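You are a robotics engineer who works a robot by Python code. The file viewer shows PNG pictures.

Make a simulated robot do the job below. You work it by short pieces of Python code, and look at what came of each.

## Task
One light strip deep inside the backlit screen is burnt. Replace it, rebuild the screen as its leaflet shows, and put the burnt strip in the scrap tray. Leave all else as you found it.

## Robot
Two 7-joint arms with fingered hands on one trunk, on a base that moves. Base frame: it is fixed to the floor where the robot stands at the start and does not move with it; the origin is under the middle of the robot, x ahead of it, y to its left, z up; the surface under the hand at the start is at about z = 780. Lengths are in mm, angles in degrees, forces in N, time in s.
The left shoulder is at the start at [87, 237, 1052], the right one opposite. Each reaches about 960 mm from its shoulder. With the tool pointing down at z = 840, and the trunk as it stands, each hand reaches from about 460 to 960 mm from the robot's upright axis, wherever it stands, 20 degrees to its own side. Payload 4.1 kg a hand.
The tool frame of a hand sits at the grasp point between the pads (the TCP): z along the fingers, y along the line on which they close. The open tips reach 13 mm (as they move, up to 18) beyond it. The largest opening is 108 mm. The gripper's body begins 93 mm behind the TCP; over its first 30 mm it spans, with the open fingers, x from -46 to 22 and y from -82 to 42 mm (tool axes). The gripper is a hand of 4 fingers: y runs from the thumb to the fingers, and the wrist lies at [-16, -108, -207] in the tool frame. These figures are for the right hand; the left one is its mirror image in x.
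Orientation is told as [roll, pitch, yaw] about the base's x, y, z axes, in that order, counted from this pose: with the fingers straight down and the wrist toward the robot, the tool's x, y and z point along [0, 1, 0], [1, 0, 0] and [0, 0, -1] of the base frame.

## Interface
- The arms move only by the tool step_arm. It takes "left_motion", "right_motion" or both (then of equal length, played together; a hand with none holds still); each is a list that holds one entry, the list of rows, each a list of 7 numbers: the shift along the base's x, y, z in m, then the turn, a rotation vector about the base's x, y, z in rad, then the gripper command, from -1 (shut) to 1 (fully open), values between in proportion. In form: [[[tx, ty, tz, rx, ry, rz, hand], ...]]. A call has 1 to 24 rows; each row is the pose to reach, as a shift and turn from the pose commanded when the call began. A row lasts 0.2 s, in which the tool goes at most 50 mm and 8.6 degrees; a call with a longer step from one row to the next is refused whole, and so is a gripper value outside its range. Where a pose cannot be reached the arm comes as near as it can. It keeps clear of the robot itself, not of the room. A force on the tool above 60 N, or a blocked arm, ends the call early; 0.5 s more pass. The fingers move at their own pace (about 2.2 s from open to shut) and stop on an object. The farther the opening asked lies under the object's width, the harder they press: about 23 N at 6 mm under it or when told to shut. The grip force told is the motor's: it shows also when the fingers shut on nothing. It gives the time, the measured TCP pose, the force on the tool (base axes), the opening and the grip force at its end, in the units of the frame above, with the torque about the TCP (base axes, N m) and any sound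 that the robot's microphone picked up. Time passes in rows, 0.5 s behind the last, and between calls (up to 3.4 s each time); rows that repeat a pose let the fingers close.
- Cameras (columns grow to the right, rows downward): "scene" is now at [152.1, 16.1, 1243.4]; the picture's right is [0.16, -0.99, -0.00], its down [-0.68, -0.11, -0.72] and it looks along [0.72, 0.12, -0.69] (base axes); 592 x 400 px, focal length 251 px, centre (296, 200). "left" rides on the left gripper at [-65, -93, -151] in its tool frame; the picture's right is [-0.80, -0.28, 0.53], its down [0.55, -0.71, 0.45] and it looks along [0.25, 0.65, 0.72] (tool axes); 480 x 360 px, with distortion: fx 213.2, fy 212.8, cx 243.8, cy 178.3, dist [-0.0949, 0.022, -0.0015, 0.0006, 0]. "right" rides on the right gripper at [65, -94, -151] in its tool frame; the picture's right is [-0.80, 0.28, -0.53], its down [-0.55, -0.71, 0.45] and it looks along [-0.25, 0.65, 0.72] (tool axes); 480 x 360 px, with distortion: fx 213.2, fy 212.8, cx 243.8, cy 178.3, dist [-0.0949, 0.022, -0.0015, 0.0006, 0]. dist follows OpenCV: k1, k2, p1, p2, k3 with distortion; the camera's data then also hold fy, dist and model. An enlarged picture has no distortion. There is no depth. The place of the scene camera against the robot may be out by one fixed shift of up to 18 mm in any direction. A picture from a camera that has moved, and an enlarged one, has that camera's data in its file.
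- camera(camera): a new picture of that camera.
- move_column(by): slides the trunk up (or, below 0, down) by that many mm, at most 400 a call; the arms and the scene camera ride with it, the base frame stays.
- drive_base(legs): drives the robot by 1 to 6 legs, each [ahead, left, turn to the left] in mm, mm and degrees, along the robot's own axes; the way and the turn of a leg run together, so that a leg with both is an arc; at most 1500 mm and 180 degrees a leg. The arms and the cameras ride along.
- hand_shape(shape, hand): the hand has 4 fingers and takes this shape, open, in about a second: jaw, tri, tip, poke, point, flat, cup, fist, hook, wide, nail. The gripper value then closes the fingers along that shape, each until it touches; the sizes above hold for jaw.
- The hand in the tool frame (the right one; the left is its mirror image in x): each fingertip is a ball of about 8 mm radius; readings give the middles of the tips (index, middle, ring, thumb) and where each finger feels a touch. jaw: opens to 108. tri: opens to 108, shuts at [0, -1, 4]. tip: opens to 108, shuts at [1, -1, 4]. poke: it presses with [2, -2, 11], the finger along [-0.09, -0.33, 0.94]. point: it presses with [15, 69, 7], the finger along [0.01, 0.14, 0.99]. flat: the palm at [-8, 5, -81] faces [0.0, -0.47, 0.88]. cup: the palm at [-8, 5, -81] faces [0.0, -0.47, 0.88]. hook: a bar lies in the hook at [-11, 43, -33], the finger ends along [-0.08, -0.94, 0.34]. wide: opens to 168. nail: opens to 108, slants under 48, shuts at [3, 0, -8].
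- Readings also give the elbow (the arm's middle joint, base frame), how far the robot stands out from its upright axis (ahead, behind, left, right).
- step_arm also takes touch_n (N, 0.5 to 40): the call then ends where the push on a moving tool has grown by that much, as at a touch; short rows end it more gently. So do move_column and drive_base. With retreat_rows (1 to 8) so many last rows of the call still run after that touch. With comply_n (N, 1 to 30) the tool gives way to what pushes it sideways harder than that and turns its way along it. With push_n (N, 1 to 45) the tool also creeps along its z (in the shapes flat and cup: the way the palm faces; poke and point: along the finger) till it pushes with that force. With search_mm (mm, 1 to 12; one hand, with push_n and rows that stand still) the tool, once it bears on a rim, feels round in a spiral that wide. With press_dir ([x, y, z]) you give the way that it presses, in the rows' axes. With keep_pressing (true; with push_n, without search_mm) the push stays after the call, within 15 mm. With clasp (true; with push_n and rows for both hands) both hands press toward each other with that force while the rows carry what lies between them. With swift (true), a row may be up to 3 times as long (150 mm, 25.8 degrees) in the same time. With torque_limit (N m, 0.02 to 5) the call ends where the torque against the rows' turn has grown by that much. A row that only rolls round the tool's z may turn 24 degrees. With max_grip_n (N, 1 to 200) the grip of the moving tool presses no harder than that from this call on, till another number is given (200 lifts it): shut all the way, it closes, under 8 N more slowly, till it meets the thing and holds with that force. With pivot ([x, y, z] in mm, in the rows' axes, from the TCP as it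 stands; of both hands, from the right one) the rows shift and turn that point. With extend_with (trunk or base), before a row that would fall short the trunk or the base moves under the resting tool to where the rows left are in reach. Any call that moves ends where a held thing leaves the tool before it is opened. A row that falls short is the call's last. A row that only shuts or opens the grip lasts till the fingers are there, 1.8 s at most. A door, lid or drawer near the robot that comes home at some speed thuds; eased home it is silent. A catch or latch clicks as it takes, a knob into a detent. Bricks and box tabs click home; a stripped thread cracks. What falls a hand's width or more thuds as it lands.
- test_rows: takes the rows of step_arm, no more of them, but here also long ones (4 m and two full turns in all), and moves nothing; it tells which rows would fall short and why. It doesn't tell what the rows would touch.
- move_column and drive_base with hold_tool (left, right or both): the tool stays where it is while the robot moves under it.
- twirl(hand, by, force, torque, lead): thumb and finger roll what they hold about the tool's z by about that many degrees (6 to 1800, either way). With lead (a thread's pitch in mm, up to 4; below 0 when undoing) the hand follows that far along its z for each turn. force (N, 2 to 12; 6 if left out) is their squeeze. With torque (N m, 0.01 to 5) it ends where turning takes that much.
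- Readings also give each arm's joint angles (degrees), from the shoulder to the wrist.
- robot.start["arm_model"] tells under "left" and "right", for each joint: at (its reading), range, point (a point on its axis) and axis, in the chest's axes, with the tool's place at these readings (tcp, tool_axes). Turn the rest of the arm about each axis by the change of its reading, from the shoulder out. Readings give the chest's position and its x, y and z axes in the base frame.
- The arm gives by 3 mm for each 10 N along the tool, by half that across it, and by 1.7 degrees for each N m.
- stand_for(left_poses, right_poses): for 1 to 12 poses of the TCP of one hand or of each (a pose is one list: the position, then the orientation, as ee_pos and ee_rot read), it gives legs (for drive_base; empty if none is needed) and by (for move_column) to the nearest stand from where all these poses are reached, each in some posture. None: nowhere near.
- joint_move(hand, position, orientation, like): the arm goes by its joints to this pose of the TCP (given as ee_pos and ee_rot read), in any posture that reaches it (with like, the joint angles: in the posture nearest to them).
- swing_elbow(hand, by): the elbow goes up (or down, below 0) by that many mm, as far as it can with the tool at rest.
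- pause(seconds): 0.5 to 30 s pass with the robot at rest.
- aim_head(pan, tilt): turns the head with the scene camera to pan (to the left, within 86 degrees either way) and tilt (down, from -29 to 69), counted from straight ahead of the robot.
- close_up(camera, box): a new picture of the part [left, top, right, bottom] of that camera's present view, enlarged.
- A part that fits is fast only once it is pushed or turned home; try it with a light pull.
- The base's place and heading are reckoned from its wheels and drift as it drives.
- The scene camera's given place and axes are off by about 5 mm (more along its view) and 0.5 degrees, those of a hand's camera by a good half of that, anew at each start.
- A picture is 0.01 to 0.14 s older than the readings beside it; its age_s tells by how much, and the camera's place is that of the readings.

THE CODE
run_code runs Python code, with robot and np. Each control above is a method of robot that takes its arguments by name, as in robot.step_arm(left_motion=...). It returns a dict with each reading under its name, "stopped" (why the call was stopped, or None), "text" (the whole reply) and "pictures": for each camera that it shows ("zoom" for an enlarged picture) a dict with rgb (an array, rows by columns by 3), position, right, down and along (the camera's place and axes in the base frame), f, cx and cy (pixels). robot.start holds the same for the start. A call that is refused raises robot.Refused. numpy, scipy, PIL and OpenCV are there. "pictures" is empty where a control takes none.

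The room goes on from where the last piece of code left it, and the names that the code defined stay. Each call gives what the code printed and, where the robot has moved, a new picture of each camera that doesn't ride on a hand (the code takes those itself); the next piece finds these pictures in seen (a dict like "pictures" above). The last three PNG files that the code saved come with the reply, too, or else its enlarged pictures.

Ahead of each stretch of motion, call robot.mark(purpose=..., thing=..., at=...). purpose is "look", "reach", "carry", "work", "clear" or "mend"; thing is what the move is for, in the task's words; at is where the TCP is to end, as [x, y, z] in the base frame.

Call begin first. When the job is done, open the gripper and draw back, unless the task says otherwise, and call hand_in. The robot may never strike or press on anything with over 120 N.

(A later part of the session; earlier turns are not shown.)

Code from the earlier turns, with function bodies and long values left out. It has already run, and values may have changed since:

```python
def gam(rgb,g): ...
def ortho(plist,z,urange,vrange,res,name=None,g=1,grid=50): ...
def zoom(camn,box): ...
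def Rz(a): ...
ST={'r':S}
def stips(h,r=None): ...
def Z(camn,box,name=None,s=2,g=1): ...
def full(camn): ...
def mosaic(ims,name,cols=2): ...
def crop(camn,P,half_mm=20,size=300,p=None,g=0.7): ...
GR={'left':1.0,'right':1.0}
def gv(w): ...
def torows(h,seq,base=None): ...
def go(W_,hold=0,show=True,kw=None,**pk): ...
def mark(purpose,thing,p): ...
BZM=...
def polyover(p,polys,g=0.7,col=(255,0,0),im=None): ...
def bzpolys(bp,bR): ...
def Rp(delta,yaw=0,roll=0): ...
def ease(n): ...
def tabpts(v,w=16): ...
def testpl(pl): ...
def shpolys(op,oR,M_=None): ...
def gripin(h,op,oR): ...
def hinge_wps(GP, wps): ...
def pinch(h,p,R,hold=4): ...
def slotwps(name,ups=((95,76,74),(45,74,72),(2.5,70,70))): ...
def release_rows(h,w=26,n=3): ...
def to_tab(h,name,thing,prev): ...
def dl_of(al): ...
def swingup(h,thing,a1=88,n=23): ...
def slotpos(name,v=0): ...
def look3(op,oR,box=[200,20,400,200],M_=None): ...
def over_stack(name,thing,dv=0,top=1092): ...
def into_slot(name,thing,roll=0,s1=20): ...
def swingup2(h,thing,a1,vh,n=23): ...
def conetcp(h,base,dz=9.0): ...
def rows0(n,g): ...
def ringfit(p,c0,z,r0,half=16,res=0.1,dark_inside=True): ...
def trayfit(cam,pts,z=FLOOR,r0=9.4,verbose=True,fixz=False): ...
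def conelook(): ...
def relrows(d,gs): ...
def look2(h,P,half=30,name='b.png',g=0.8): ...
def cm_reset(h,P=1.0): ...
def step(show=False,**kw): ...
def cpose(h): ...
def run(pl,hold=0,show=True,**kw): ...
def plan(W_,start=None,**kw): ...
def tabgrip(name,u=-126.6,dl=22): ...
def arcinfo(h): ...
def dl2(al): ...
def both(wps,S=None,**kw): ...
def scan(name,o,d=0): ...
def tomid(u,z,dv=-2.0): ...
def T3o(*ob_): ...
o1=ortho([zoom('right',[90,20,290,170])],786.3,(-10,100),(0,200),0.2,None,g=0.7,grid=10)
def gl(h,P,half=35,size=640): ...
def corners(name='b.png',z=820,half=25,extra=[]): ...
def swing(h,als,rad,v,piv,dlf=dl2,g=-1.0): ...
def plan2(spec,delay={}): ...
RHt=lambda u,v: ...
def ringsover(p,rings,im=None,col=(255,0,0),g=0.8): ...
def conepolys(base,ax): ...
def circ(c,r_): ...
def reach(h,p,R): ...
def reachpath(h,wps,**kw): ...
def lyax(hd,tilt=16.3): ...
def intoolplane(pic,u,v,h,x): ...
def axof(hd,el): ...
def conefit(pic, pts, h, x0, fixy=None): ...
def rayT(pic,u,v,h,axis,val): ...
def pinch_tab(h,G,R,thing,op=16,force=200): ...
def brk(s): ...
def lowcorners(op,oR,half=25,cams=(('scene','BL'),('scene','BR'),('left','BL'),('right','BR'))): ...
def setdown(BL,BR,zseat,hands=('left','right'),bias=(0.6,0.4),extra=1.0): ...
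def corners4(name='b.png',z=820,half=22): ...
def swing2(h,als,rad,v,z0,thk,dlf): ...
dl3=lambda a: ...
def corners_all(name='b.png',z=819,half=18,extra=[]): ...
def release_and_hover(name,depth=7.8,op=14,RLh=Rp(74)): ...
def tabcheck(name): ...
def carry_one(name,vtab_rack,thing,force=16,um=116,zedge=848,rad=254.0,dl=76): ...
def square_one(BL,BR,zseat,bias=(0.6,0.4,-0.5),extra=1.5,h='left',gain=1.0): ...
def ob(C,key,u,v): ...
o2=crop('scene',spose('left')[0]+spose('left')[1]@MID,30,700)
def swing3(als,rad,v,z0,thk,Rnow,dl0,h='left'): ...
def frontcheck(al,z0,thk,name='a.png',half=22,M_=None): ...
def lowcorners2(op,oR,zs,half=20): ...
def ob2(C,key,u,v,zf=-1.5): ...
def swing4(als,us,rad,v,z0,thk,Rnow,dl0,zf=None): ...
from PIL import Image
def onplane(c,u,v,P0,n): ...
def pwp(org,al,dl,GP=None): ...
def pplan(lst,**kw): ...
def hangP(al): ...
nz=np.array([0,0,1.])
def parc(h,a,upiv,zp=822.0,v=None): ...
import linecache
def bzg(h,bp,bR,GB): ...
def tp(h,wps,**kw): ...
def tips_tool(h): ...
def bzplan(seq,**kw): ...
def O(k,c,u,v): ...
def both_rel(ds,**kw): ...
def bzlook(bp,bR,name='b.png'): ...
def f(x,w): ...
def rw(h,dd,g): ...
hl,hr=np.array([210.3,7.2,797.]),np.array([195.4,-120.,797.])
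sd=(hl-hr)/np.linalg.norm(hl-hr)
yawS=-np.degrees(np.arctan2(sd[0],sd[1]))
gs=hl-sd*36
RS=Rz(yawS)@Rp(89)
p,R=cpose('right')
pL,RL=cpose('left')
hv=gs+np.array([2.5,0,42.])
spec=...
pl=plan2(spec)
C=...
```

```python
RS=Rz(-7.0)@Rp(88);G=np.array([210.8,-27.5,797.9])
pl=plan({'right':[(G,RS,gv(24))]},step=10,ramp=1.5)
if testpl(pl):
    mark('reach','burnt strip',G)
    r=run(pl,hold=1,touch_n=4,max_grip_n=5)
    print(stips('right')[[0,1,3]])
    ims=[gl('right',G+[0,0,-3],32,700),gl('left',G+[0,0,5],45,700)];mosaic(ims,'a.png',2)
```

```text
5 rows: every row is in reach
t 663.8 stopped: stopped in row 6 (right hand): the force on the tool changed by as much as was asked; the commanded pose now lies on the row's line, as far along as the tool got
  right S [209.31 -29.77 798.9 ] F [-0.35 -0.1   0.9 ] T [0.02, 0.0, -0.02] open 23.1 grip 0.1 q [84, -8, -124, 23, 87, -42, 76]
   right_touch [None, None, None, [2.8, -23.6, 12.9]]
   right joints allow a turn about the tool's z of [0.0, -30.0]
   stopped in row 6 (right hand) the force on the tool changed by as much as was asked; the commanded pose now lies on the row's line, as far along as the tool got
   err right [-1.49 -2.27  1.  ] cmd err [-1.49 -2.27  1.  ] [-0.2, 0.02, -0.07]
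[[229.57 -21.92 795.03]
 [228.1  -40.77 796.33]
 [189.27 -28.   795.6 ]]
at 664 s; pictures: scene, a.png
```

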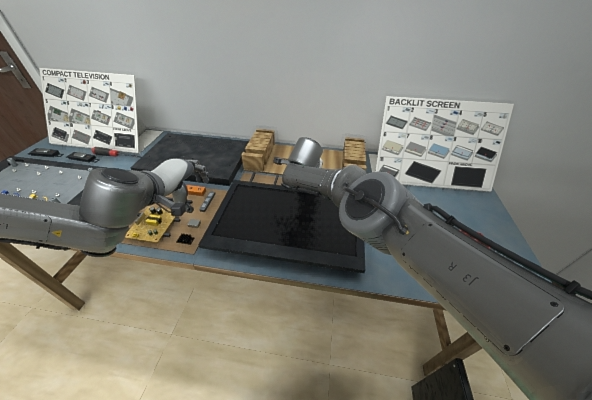

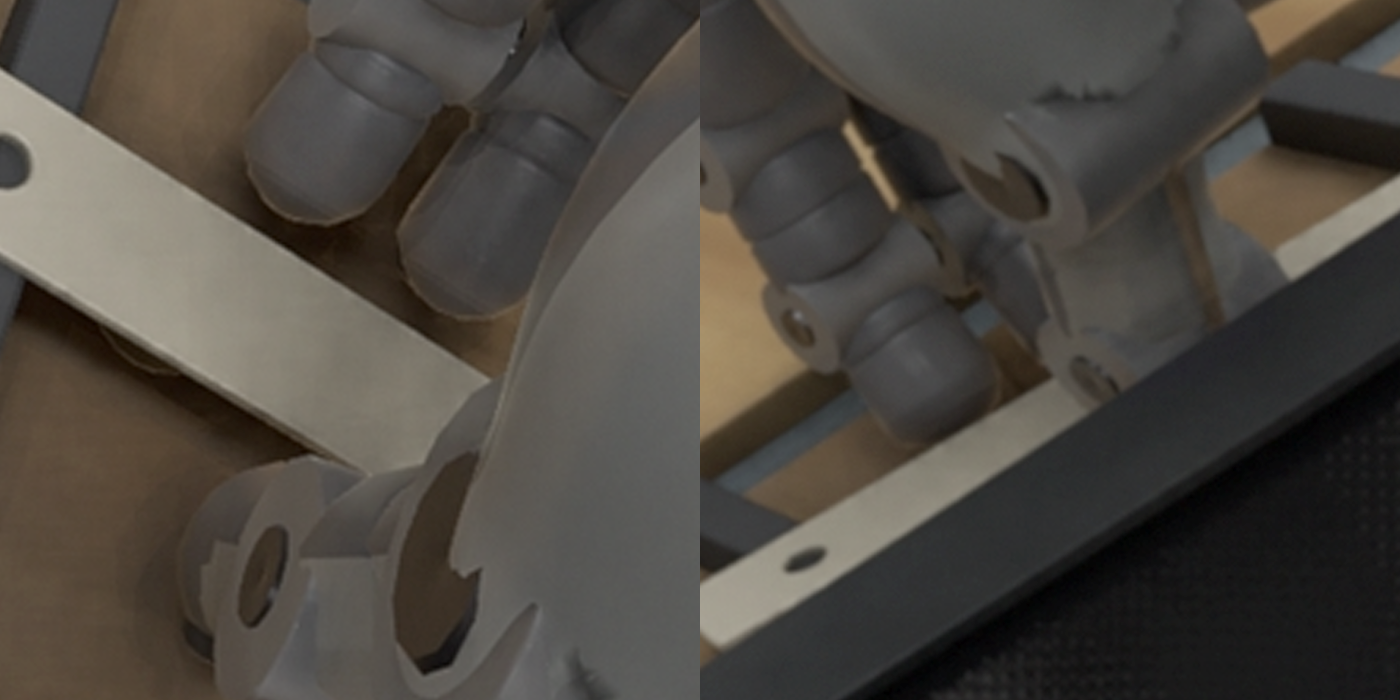

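```python
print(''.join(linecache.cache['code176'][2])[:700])
p,R=cpose('right');R2=Rz(-7.0)@Rp(90.2);q=p+[0.9,0,0.3]
pl={'right':[(q,R2,gv(24)),(q,R2,gv(24)),(q,R2,-1.0),(q,R2,-1.0)]}
if testpl(pl):
    mark('reach','burnt strip',q)
    r=run(pl,max_grip_n=5)
    print(stips('right')[[0,1,3]])
    ims=[gl('right',G+[0,0,-3],32,700),gl('left',G+[0,0,5],45,700)];mosaic(ims,'a.png',2)
```

```text
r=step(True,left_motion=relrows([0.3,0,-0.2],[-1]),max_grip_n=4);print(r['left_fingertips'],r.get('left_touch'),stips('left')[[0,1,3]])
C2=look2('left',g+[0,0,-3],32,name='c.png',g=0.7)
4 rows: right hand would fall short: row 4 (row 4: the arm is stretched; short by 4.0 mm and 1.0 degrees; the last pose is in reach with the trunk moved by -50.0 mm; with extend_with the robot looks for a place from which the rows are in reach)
at 664 s; pictures: scene
```

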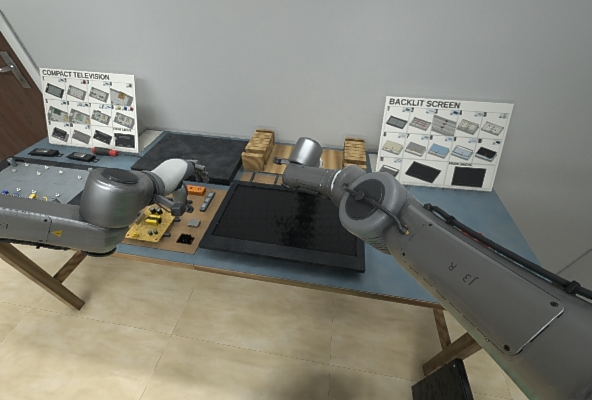

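```python
p,R=cpose('right');q=p+[0.7,0,0.6]
pl={'right':[(q,R,gv(24)),(q,R,-1.0),(q,R,-1.0)]}
mark('reach','burnt strip',q)
r=run(pl,max_grip_n=5)
print(stips('right')[[0,1,3]],r['right_fingertips'])
ims=[gl('right',G+[0,0,-3],32,700),gl('left',G+[0,0,5],45,700)];mosaic(ims,'a.png',2)
ortho([zoom('scene',[395,210,505,275])],811,(-60,120),(-610,-310),0.3,'b.png',0.8,50);
```

```text
t 665.6 stopped: None
  right S [209.31 -29.77 798.8 ] F [ 0.39 -0.76  0.7 ] T [0.01, 0.01, 0.02] open 11.4 grip 5.1 q [84, -8, -124, 23, 87, -42, 76]
   left_mean force [0.35, 0.04, 0.05]
   right_mean force [-0.25, -0.12, 1.13]
   right_touch [[10.3, 9.1, 5.2], [-8.2, 8.8, 3.6], None, [0.6, -9.2, 5.1]]
   right joints allow a turn about the tool's z of [0.0, -30.0]
   err right [-0.7  0.  -0.7] cmd err [-0.35  0.   -0.35] [0.0, 0.0, 0.0]
[[225.3  -21.49 794.58]
 [222.85 -41.03 795.55]
 [195.93 -28.02 795.23]] [[10.2, 14.7, 4.7], [-9.5, 14.7, 3.8], [-27.1, -6.8, -67.1], [0.1, -13.6, 3.1]]
at 666 s; pictures: scene, a.png, b.png
```

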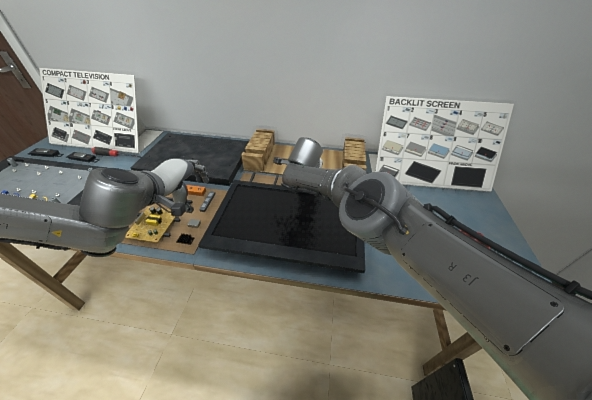

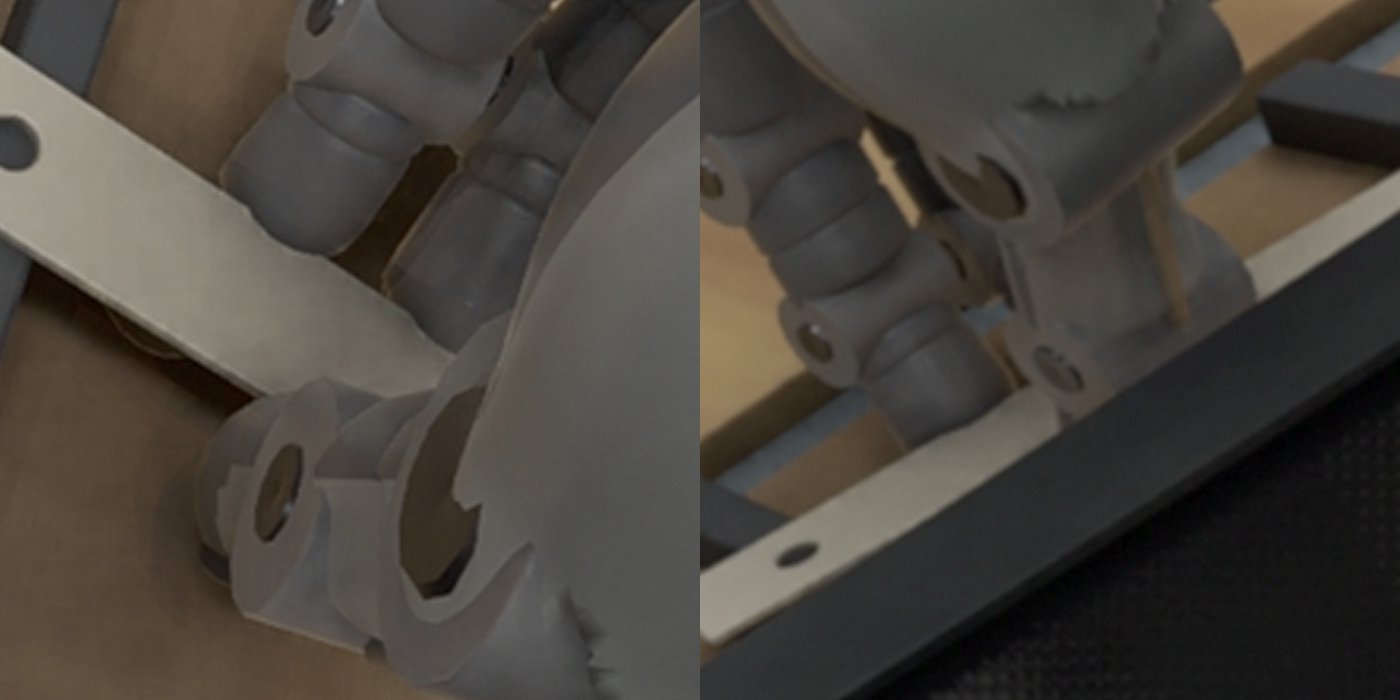

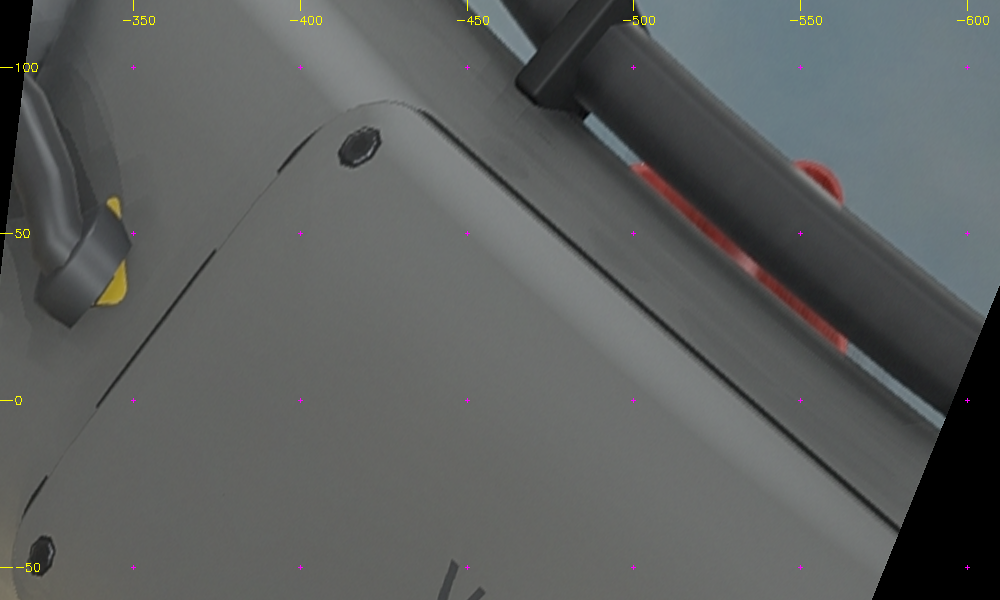

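```python
p,R=cpose('right');RT=Rp(90)
Wp={'right':[(p+[-1,0,58],R,-1.0),(np.array([165,-270,862.]),Rz(-3)@Rp(88),-1.0),(np.array([33,-429,858.]),RT,-1.0),(np.array([33,-429,836.]),RT,-1.0)]}
pl=plan(Wp,step=24,blend=[24,70,16],ramp=4)
if testpl(pl):
    mark('carry','burnt strip',Wp['right'][-1][0])
    r=run(pl,hold=1)
    print(stips('right')[[0,1,3]])
    ortho([zoom('scene',[395,210,505,275])],811,(-60,120),(-610,-310),0.3,'b.png',0.8,50)
    ims=[gl('right',(30,-410,815),90,800),gl('scene',(30,-457,815),130,800)];mosaic(ims,'a.png',2)
```

```text
26 rows: every row is in reach
t 672.0 stopped: None
  right S [  30.7  -429.87  836.3 ] F [-0.57 -0.13  0.6 ] T [0.02, -0.01, 0.01] open 9.8 grip 5.0 q [85, 69, -123, 109, 23, -35, 106]
   right_touch [[9.1, 7.9, 4.4], [-9.1, 8.9, 4.5], None, [-0.2, -7.5, 3.6]]
   right joints allow a turn about the tool's z of [150.0, -360.0]
   err right [-2.3  -0.87  0.3 ] cmd err [-1.71 -0.42  0.08] [0.2, -0.1, 0.24]
[[  44.57 -420.9   832.76]
 [  45.45 -439.3   832.49]
 [  16.8  -429.62  832.58]]
at 672 s; pictures: scene, b.png, a.png
```

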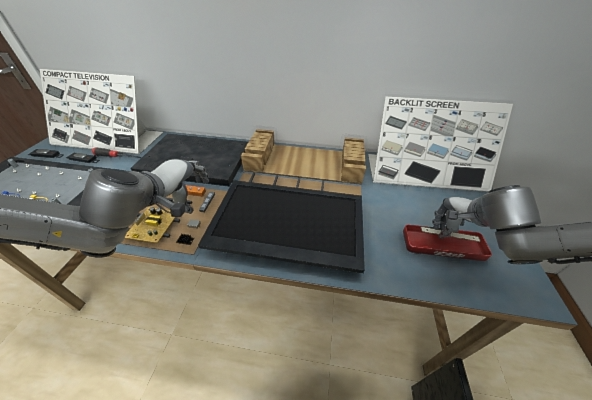

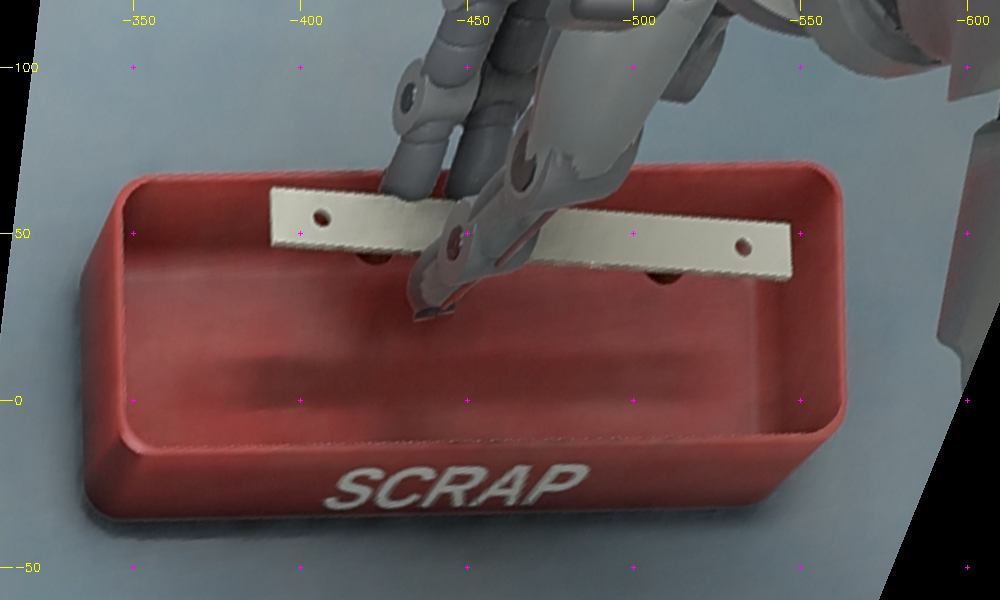

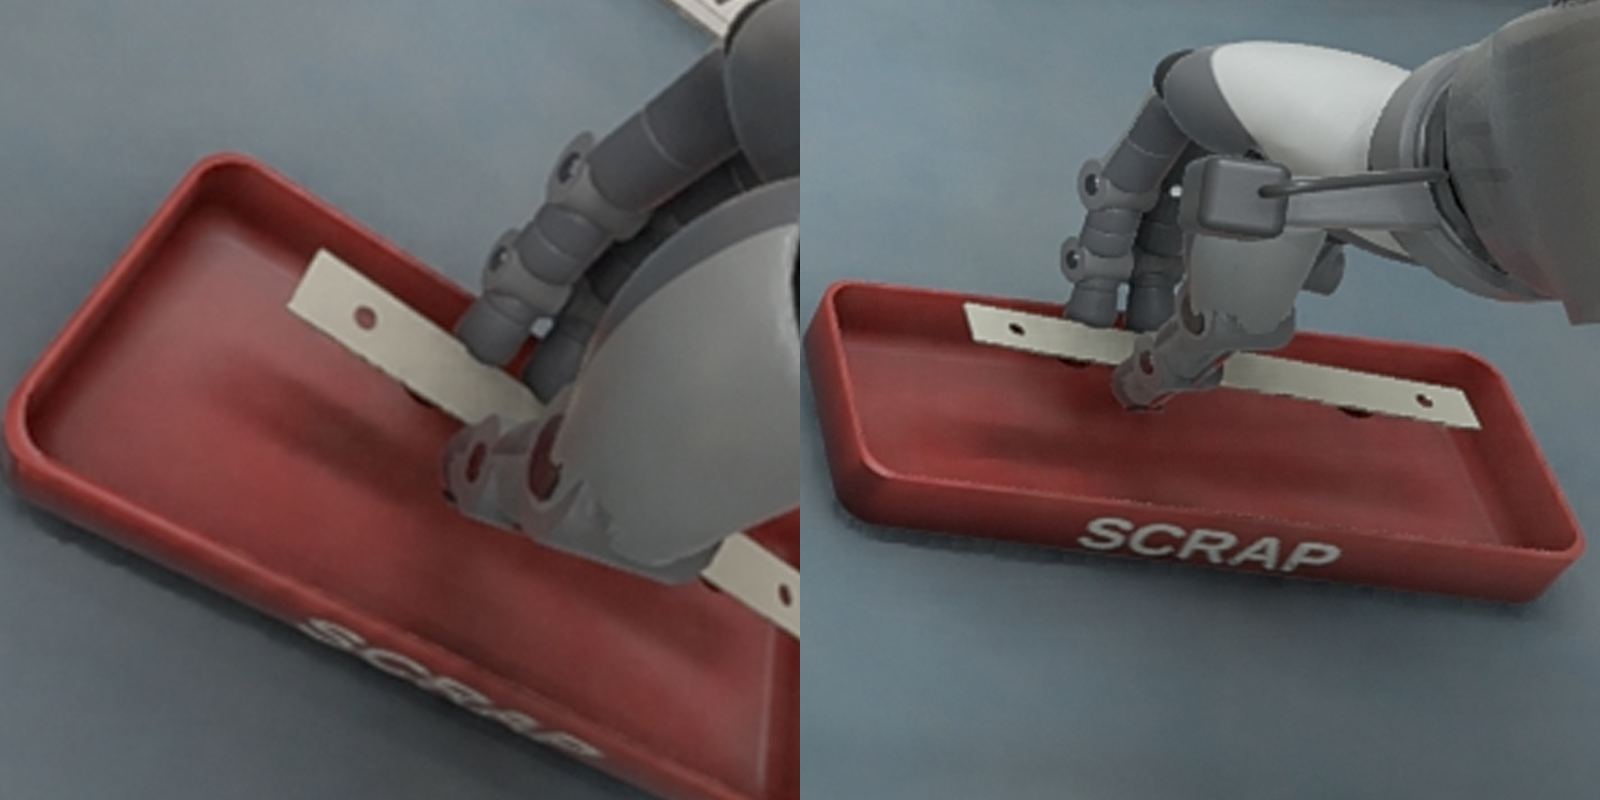

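```python
p,R=cpose('right');q=np.array([30.3,-429,799.5])
mark('carry','burnt strip',q)
r=go({'right':[(q,R,-1.0)]},step=9,ramp=1.5,kw=dict(touch_n=3))
print(stips('right')[[0,1,3]],r.get('right_touch'))
ims=[gl('right',(30,-410,795),90,800),gl('scene',(30,-457,805),130,800)];mosaic(ims,'a.png',2)
```

```text
t 674.4 stopped: stopped in row 6 (right hand): the force on the tool changed by as much as was asked; the commanded pose now lies on the row's line, as far along as the tool got
  right S [  29.   -430.27  801.3 ] F [-1.08  0.56  0.5 ] T [-0.0, -0.01, -0.01] open 10.9 grip 5.5 q [80, 67, -121, 106, 18, -34, 109]
   right_touch [[9.0, 8.5, 3.9], [-8.8, 8.3, 4.8], None, [0.8, -7.5, 3.5]]
   right joints allow a turn about the tool's z of [120.0, -360.0]
   stopped in row 6 (right hand) the force on the tool changed by as much as was asked; the commanded pose now lies on the row's line, as far along as the tool got
   err right [-1.3  -1.27  1.8 ] cmd err [-1.3  -1.27  1.8 ] [0.1, 0.1, -0.3]
[[  42.9  -421.37  797.75]
 [  43.59 -438.87  797.46]
 [  15.1  -429.94  797.6 ]] [[9.0, 8.5, 3.9], [-8.8, 8.3, 4.8], None, [0.8, -7.5, 3.5]]
at 674 s; pictures: scene, a.png
```

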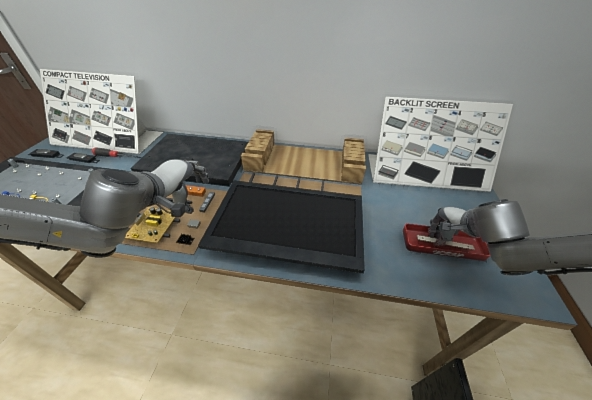

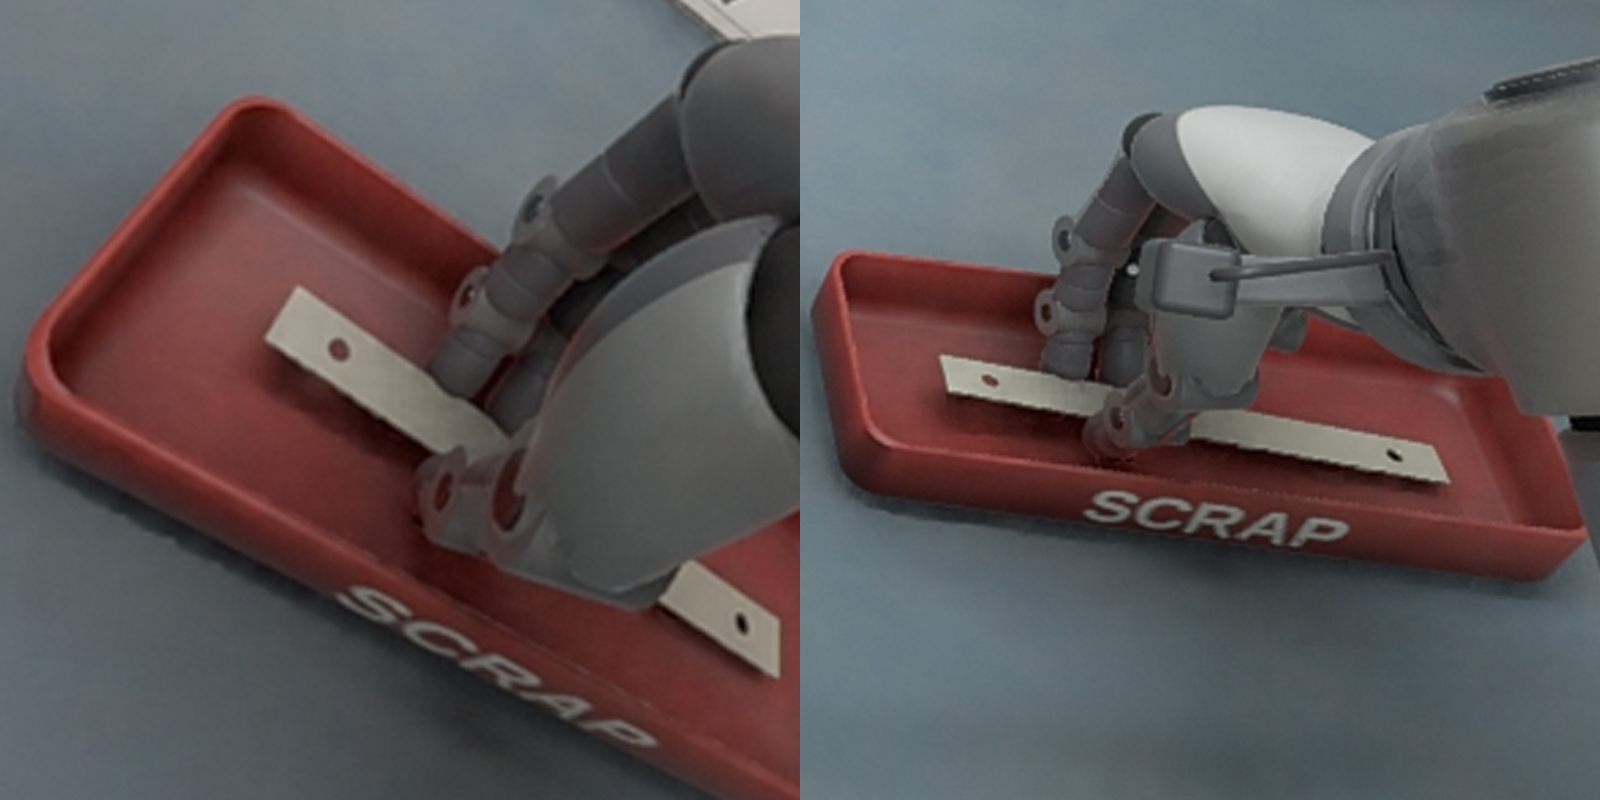

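```python
p,R=cpose('right');GR['right']=gv(21)
plR=[(p,R,gv(21))]*2+plan({'right':[(p+[0,0,48],R,gv(21)),(np.array([-50,-500,950.]),Rp(72),gv(70))]},step=26,blend=18,ramp=2.5)['right']
pl={'right':plR}
if testpl(pl):
    mark('clear','burnt strip',plR[-1][0])
    r=run(pl,max_grip_n=200)
    a=Z('scene',[180,110,520,300],'a.png',2.4,0.65)
    ims=[gl('right',(30,-457,795),130,800),gl('scene',(30,-457,805),130,800)];mosaic(ims,'b.png',2)
    Z('scene',[375,92,520,196],'c.png',3,0.9)
```

```text
12 rows: every row is in reach
t 678.5 stopped: None
  right S [ -49.12 -498.61  950.9 ] F [-0.06  0.13  1.  ] T [-0.02, 0.02, -0.03] open 69.8 grip 0.1 q [80, 96, -116, 128, -6, -39, 113]
   right joints allow a turn about the tool's z of [90.0, -360.0]
   err right [0.88 1.39 0.9 ] cmd err [0.58 0.92 0.59] [-0.19, -0.1, 0.18]
at 679 s; pictures: scene, a.png, b.png, c.png
```

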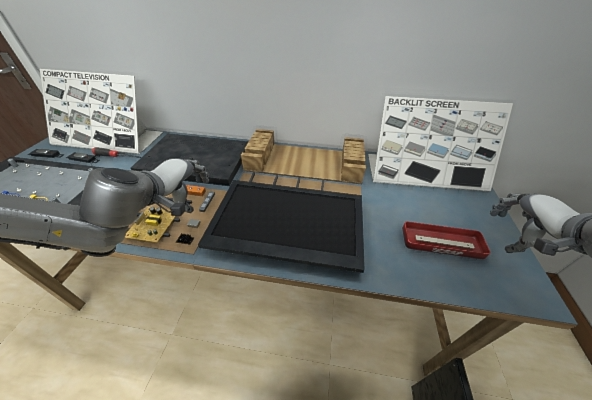

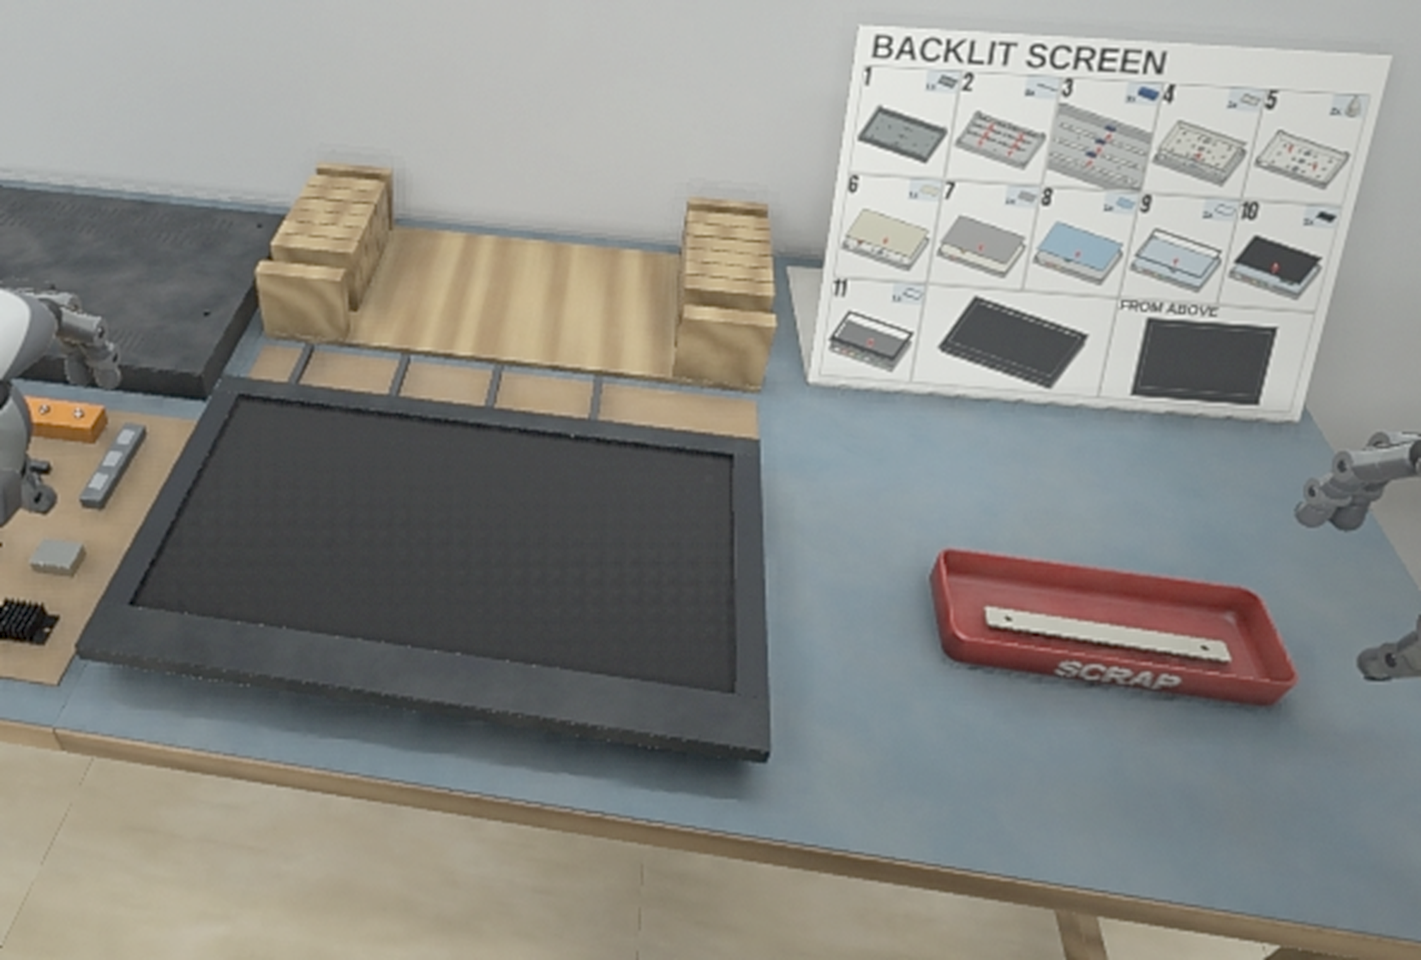

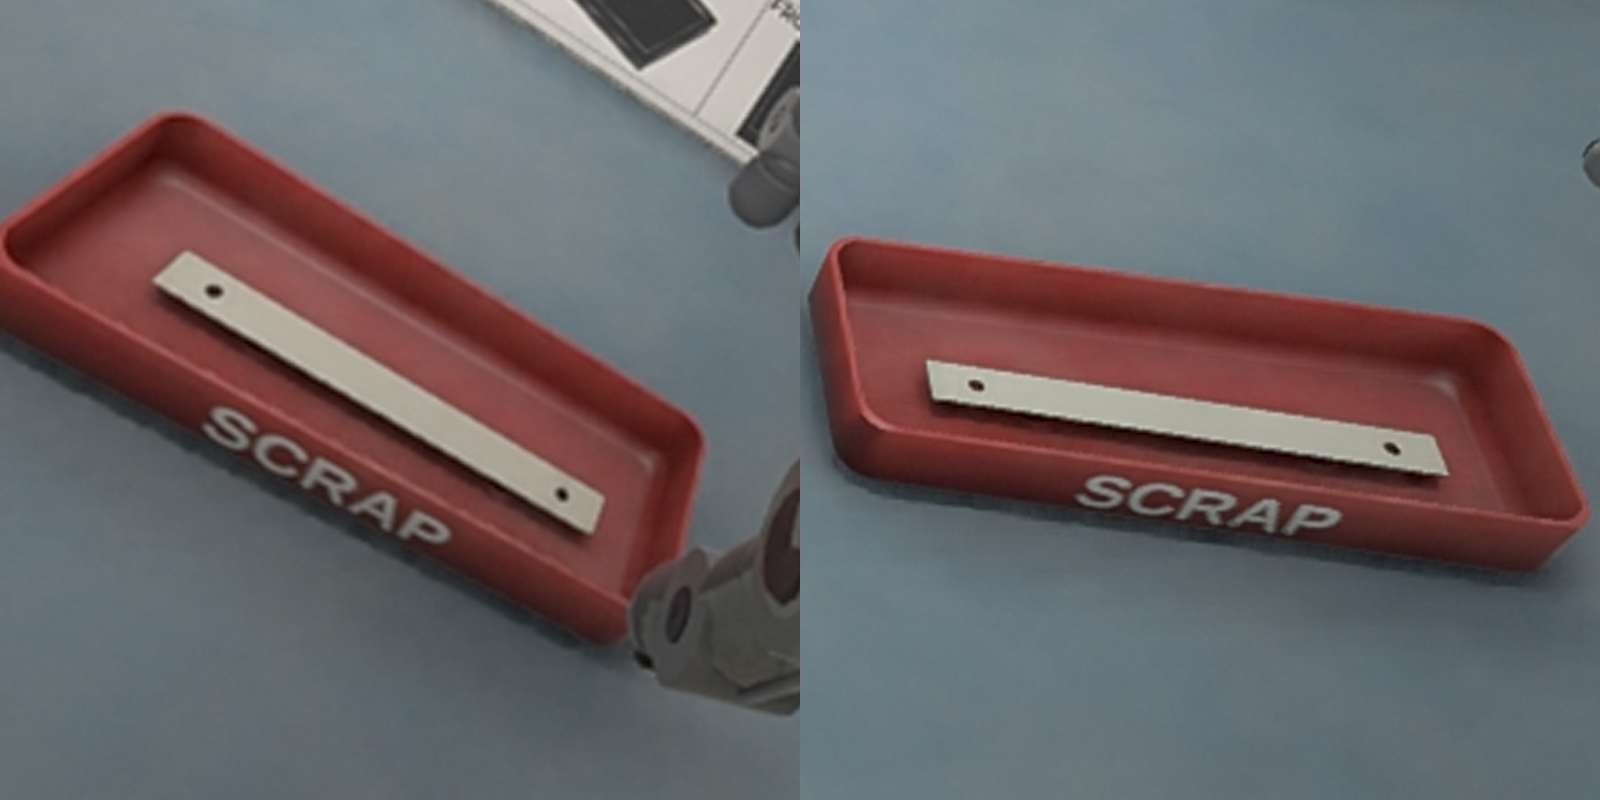

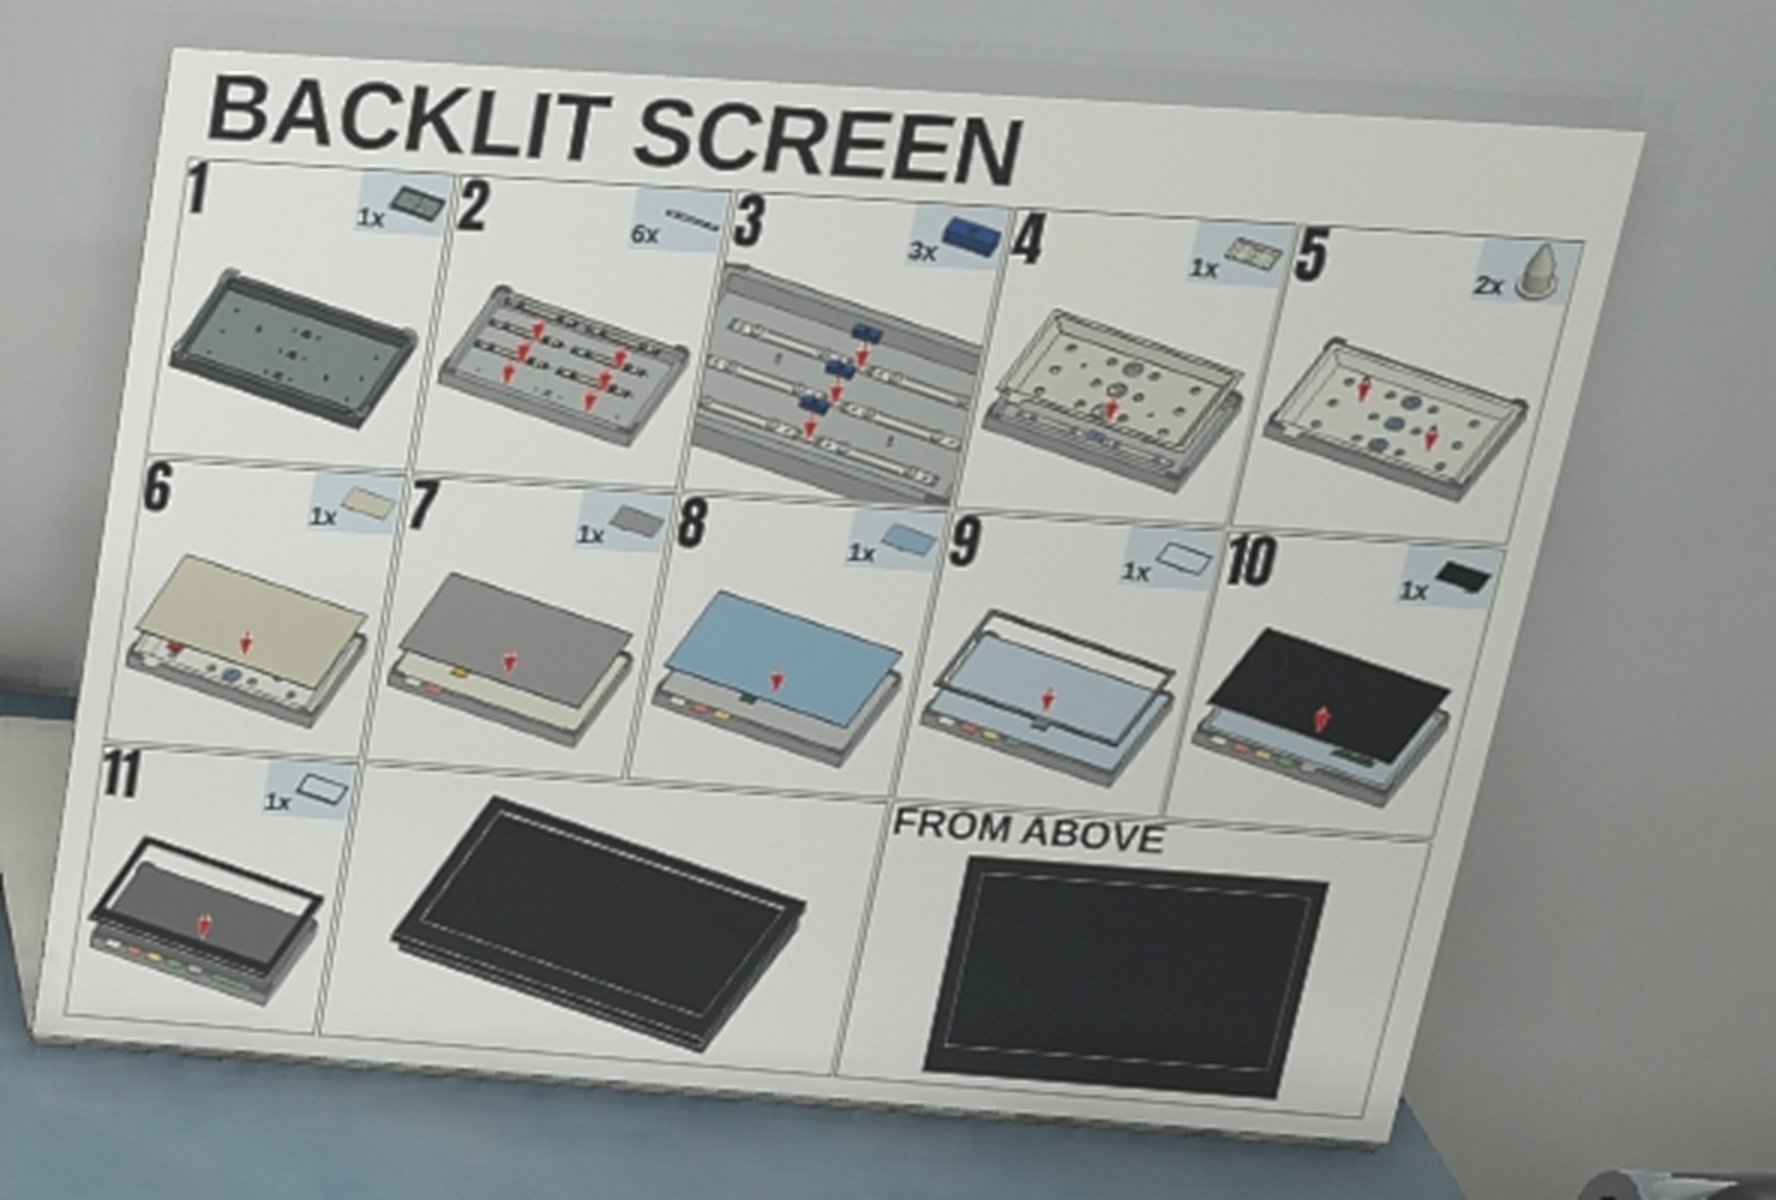

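```python
bpF=np.array([15.6,2.9,827.7]);ims=[]
for k in('bez_FL','bez_FR','bez_NL','bez_NR'):
    o=crop('scene',bpF+BZM[k]*[0.95,0.97,1],25,400);ims.append(polyover(o,bzpolys(bpF,np.eye(3)),0.55))
mosaic(ims,'a.png',4)
st=robot.start['pictures']['scene'];now=full('scene')
o1=ortho([st],795,(-200,480),(-720,900),1.0,None,0.8,100);o2=ortho([now],795,(-200,480),(-720,900),1.0,None,0.8,100)
Image.fromarray(np.vstack([o1,o2])).save('b.png')
ortho([zoom('scene',[395,210,505,275])],811,(-60,120),(-610,-310),0.3,'c.png',0.8,50)
print(ST['r']['left_opening'],ST['r']['right_opening'],ST['r'].get('left_touch'),ST['r'].get('right_touch'))
```

```text
Traceback (most recent call last):
  File "code348", line 6, in <module>
    o1=ortho([st],795,(-200,480),(-720,900),1.0,None,0.8,100);o2=ortho([now],795,(-200,480),(-720,900),1.0,None,0.8,100)
  File "code11", line 17, in ortho
    q=corr(p); uv=proj(q,P).reshape(U.shape+(2,)).astype(np.float32)
  File "code10", line 8, in corr
    c=cal[p['cam']]
          ~^^^^^^^
KeyError: 'cam'
at 679 s; pictures: a.png
```

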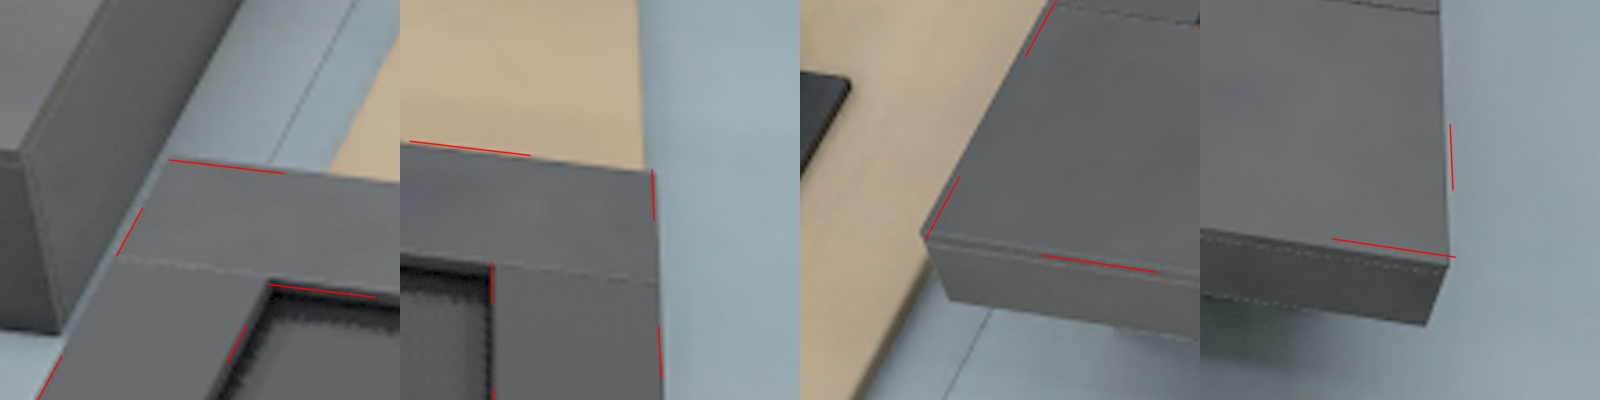

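```python
st=dict(robot.start['pictures']['scene']);st['cam']='scene'
for k in('position','right','down','along'): st[k]=np.array(st[k],float)
o1=ortho([st],795,(-200,480),(-720,900),1.0,None,0.8,100);o2=ortho([now],795,(-200,480),(-720,900),1.0,None,0.8,100)
Image.fromarray(np.vstack([o1,o2])).save('b.png')
ortho([zoom('scene',[395,210,505,275])],811,(-60,120),(-610,-310),0.3,'c.png',0.8,50)
print(ST['r']['left_opening'],ST['r']['right_opening'],ST['r'].get('left_touch'),ST['r'].get('right_touch'))
```

```text
68.2 69.8 None None
at 679 s; pictures: b.png, c.png
```

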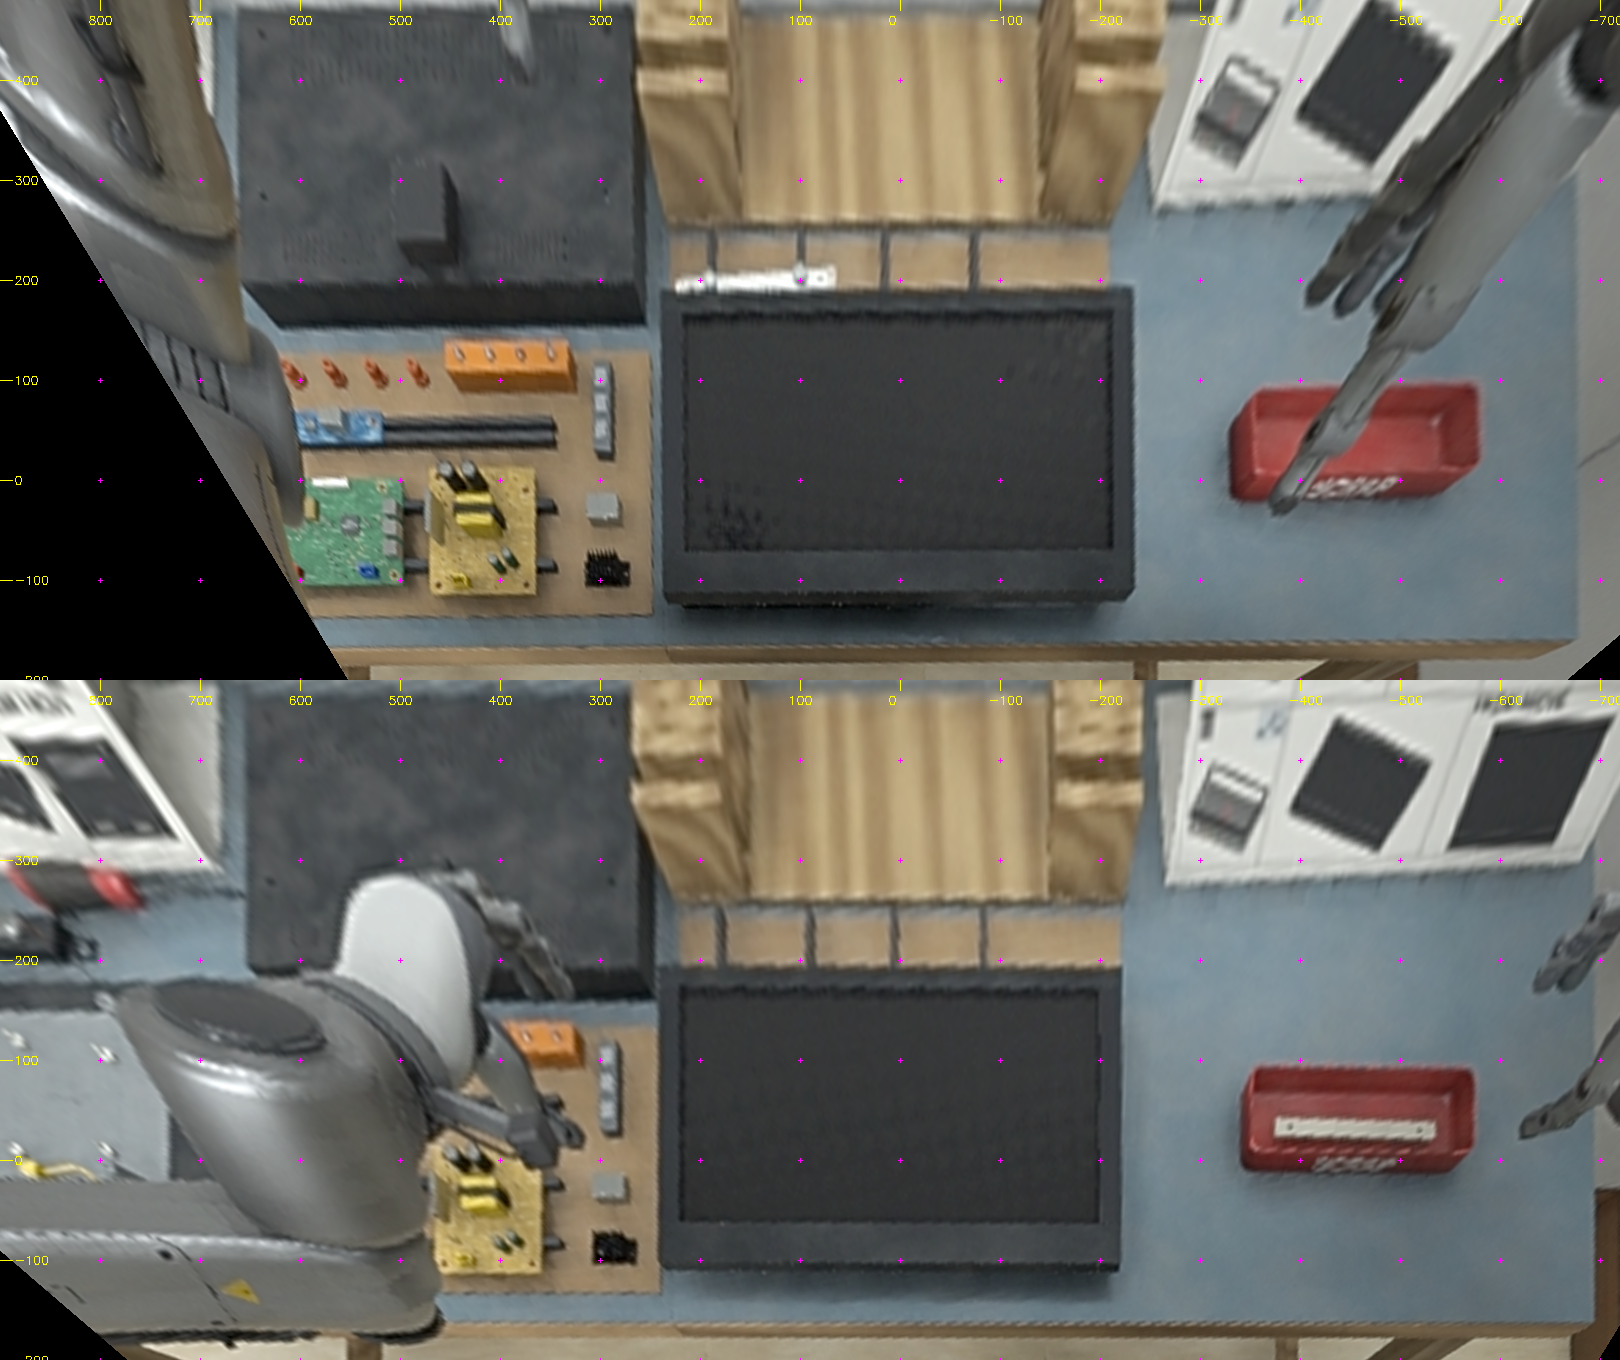

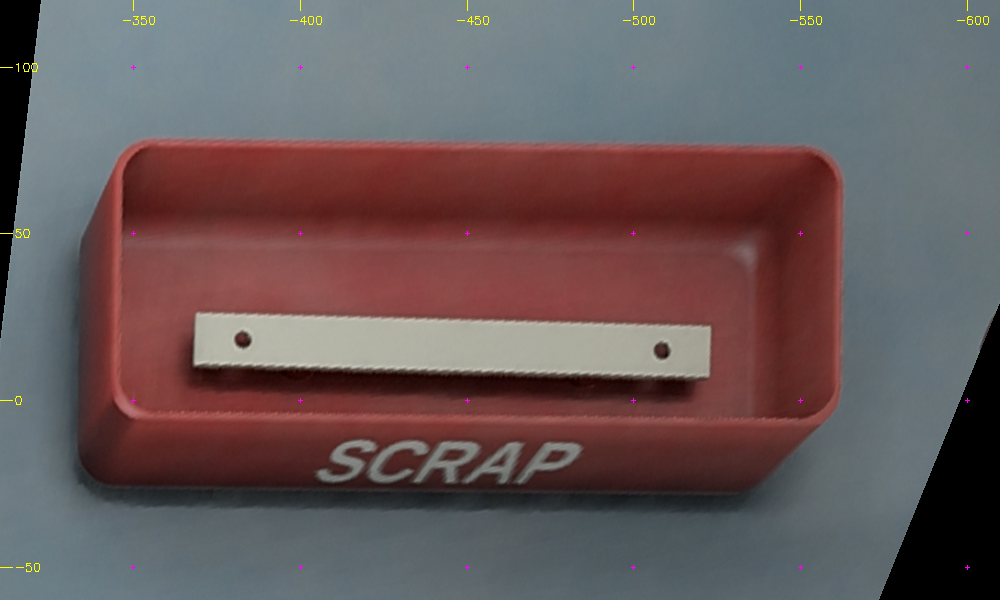

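Request:
hand_in()

```text
Handed in.
```

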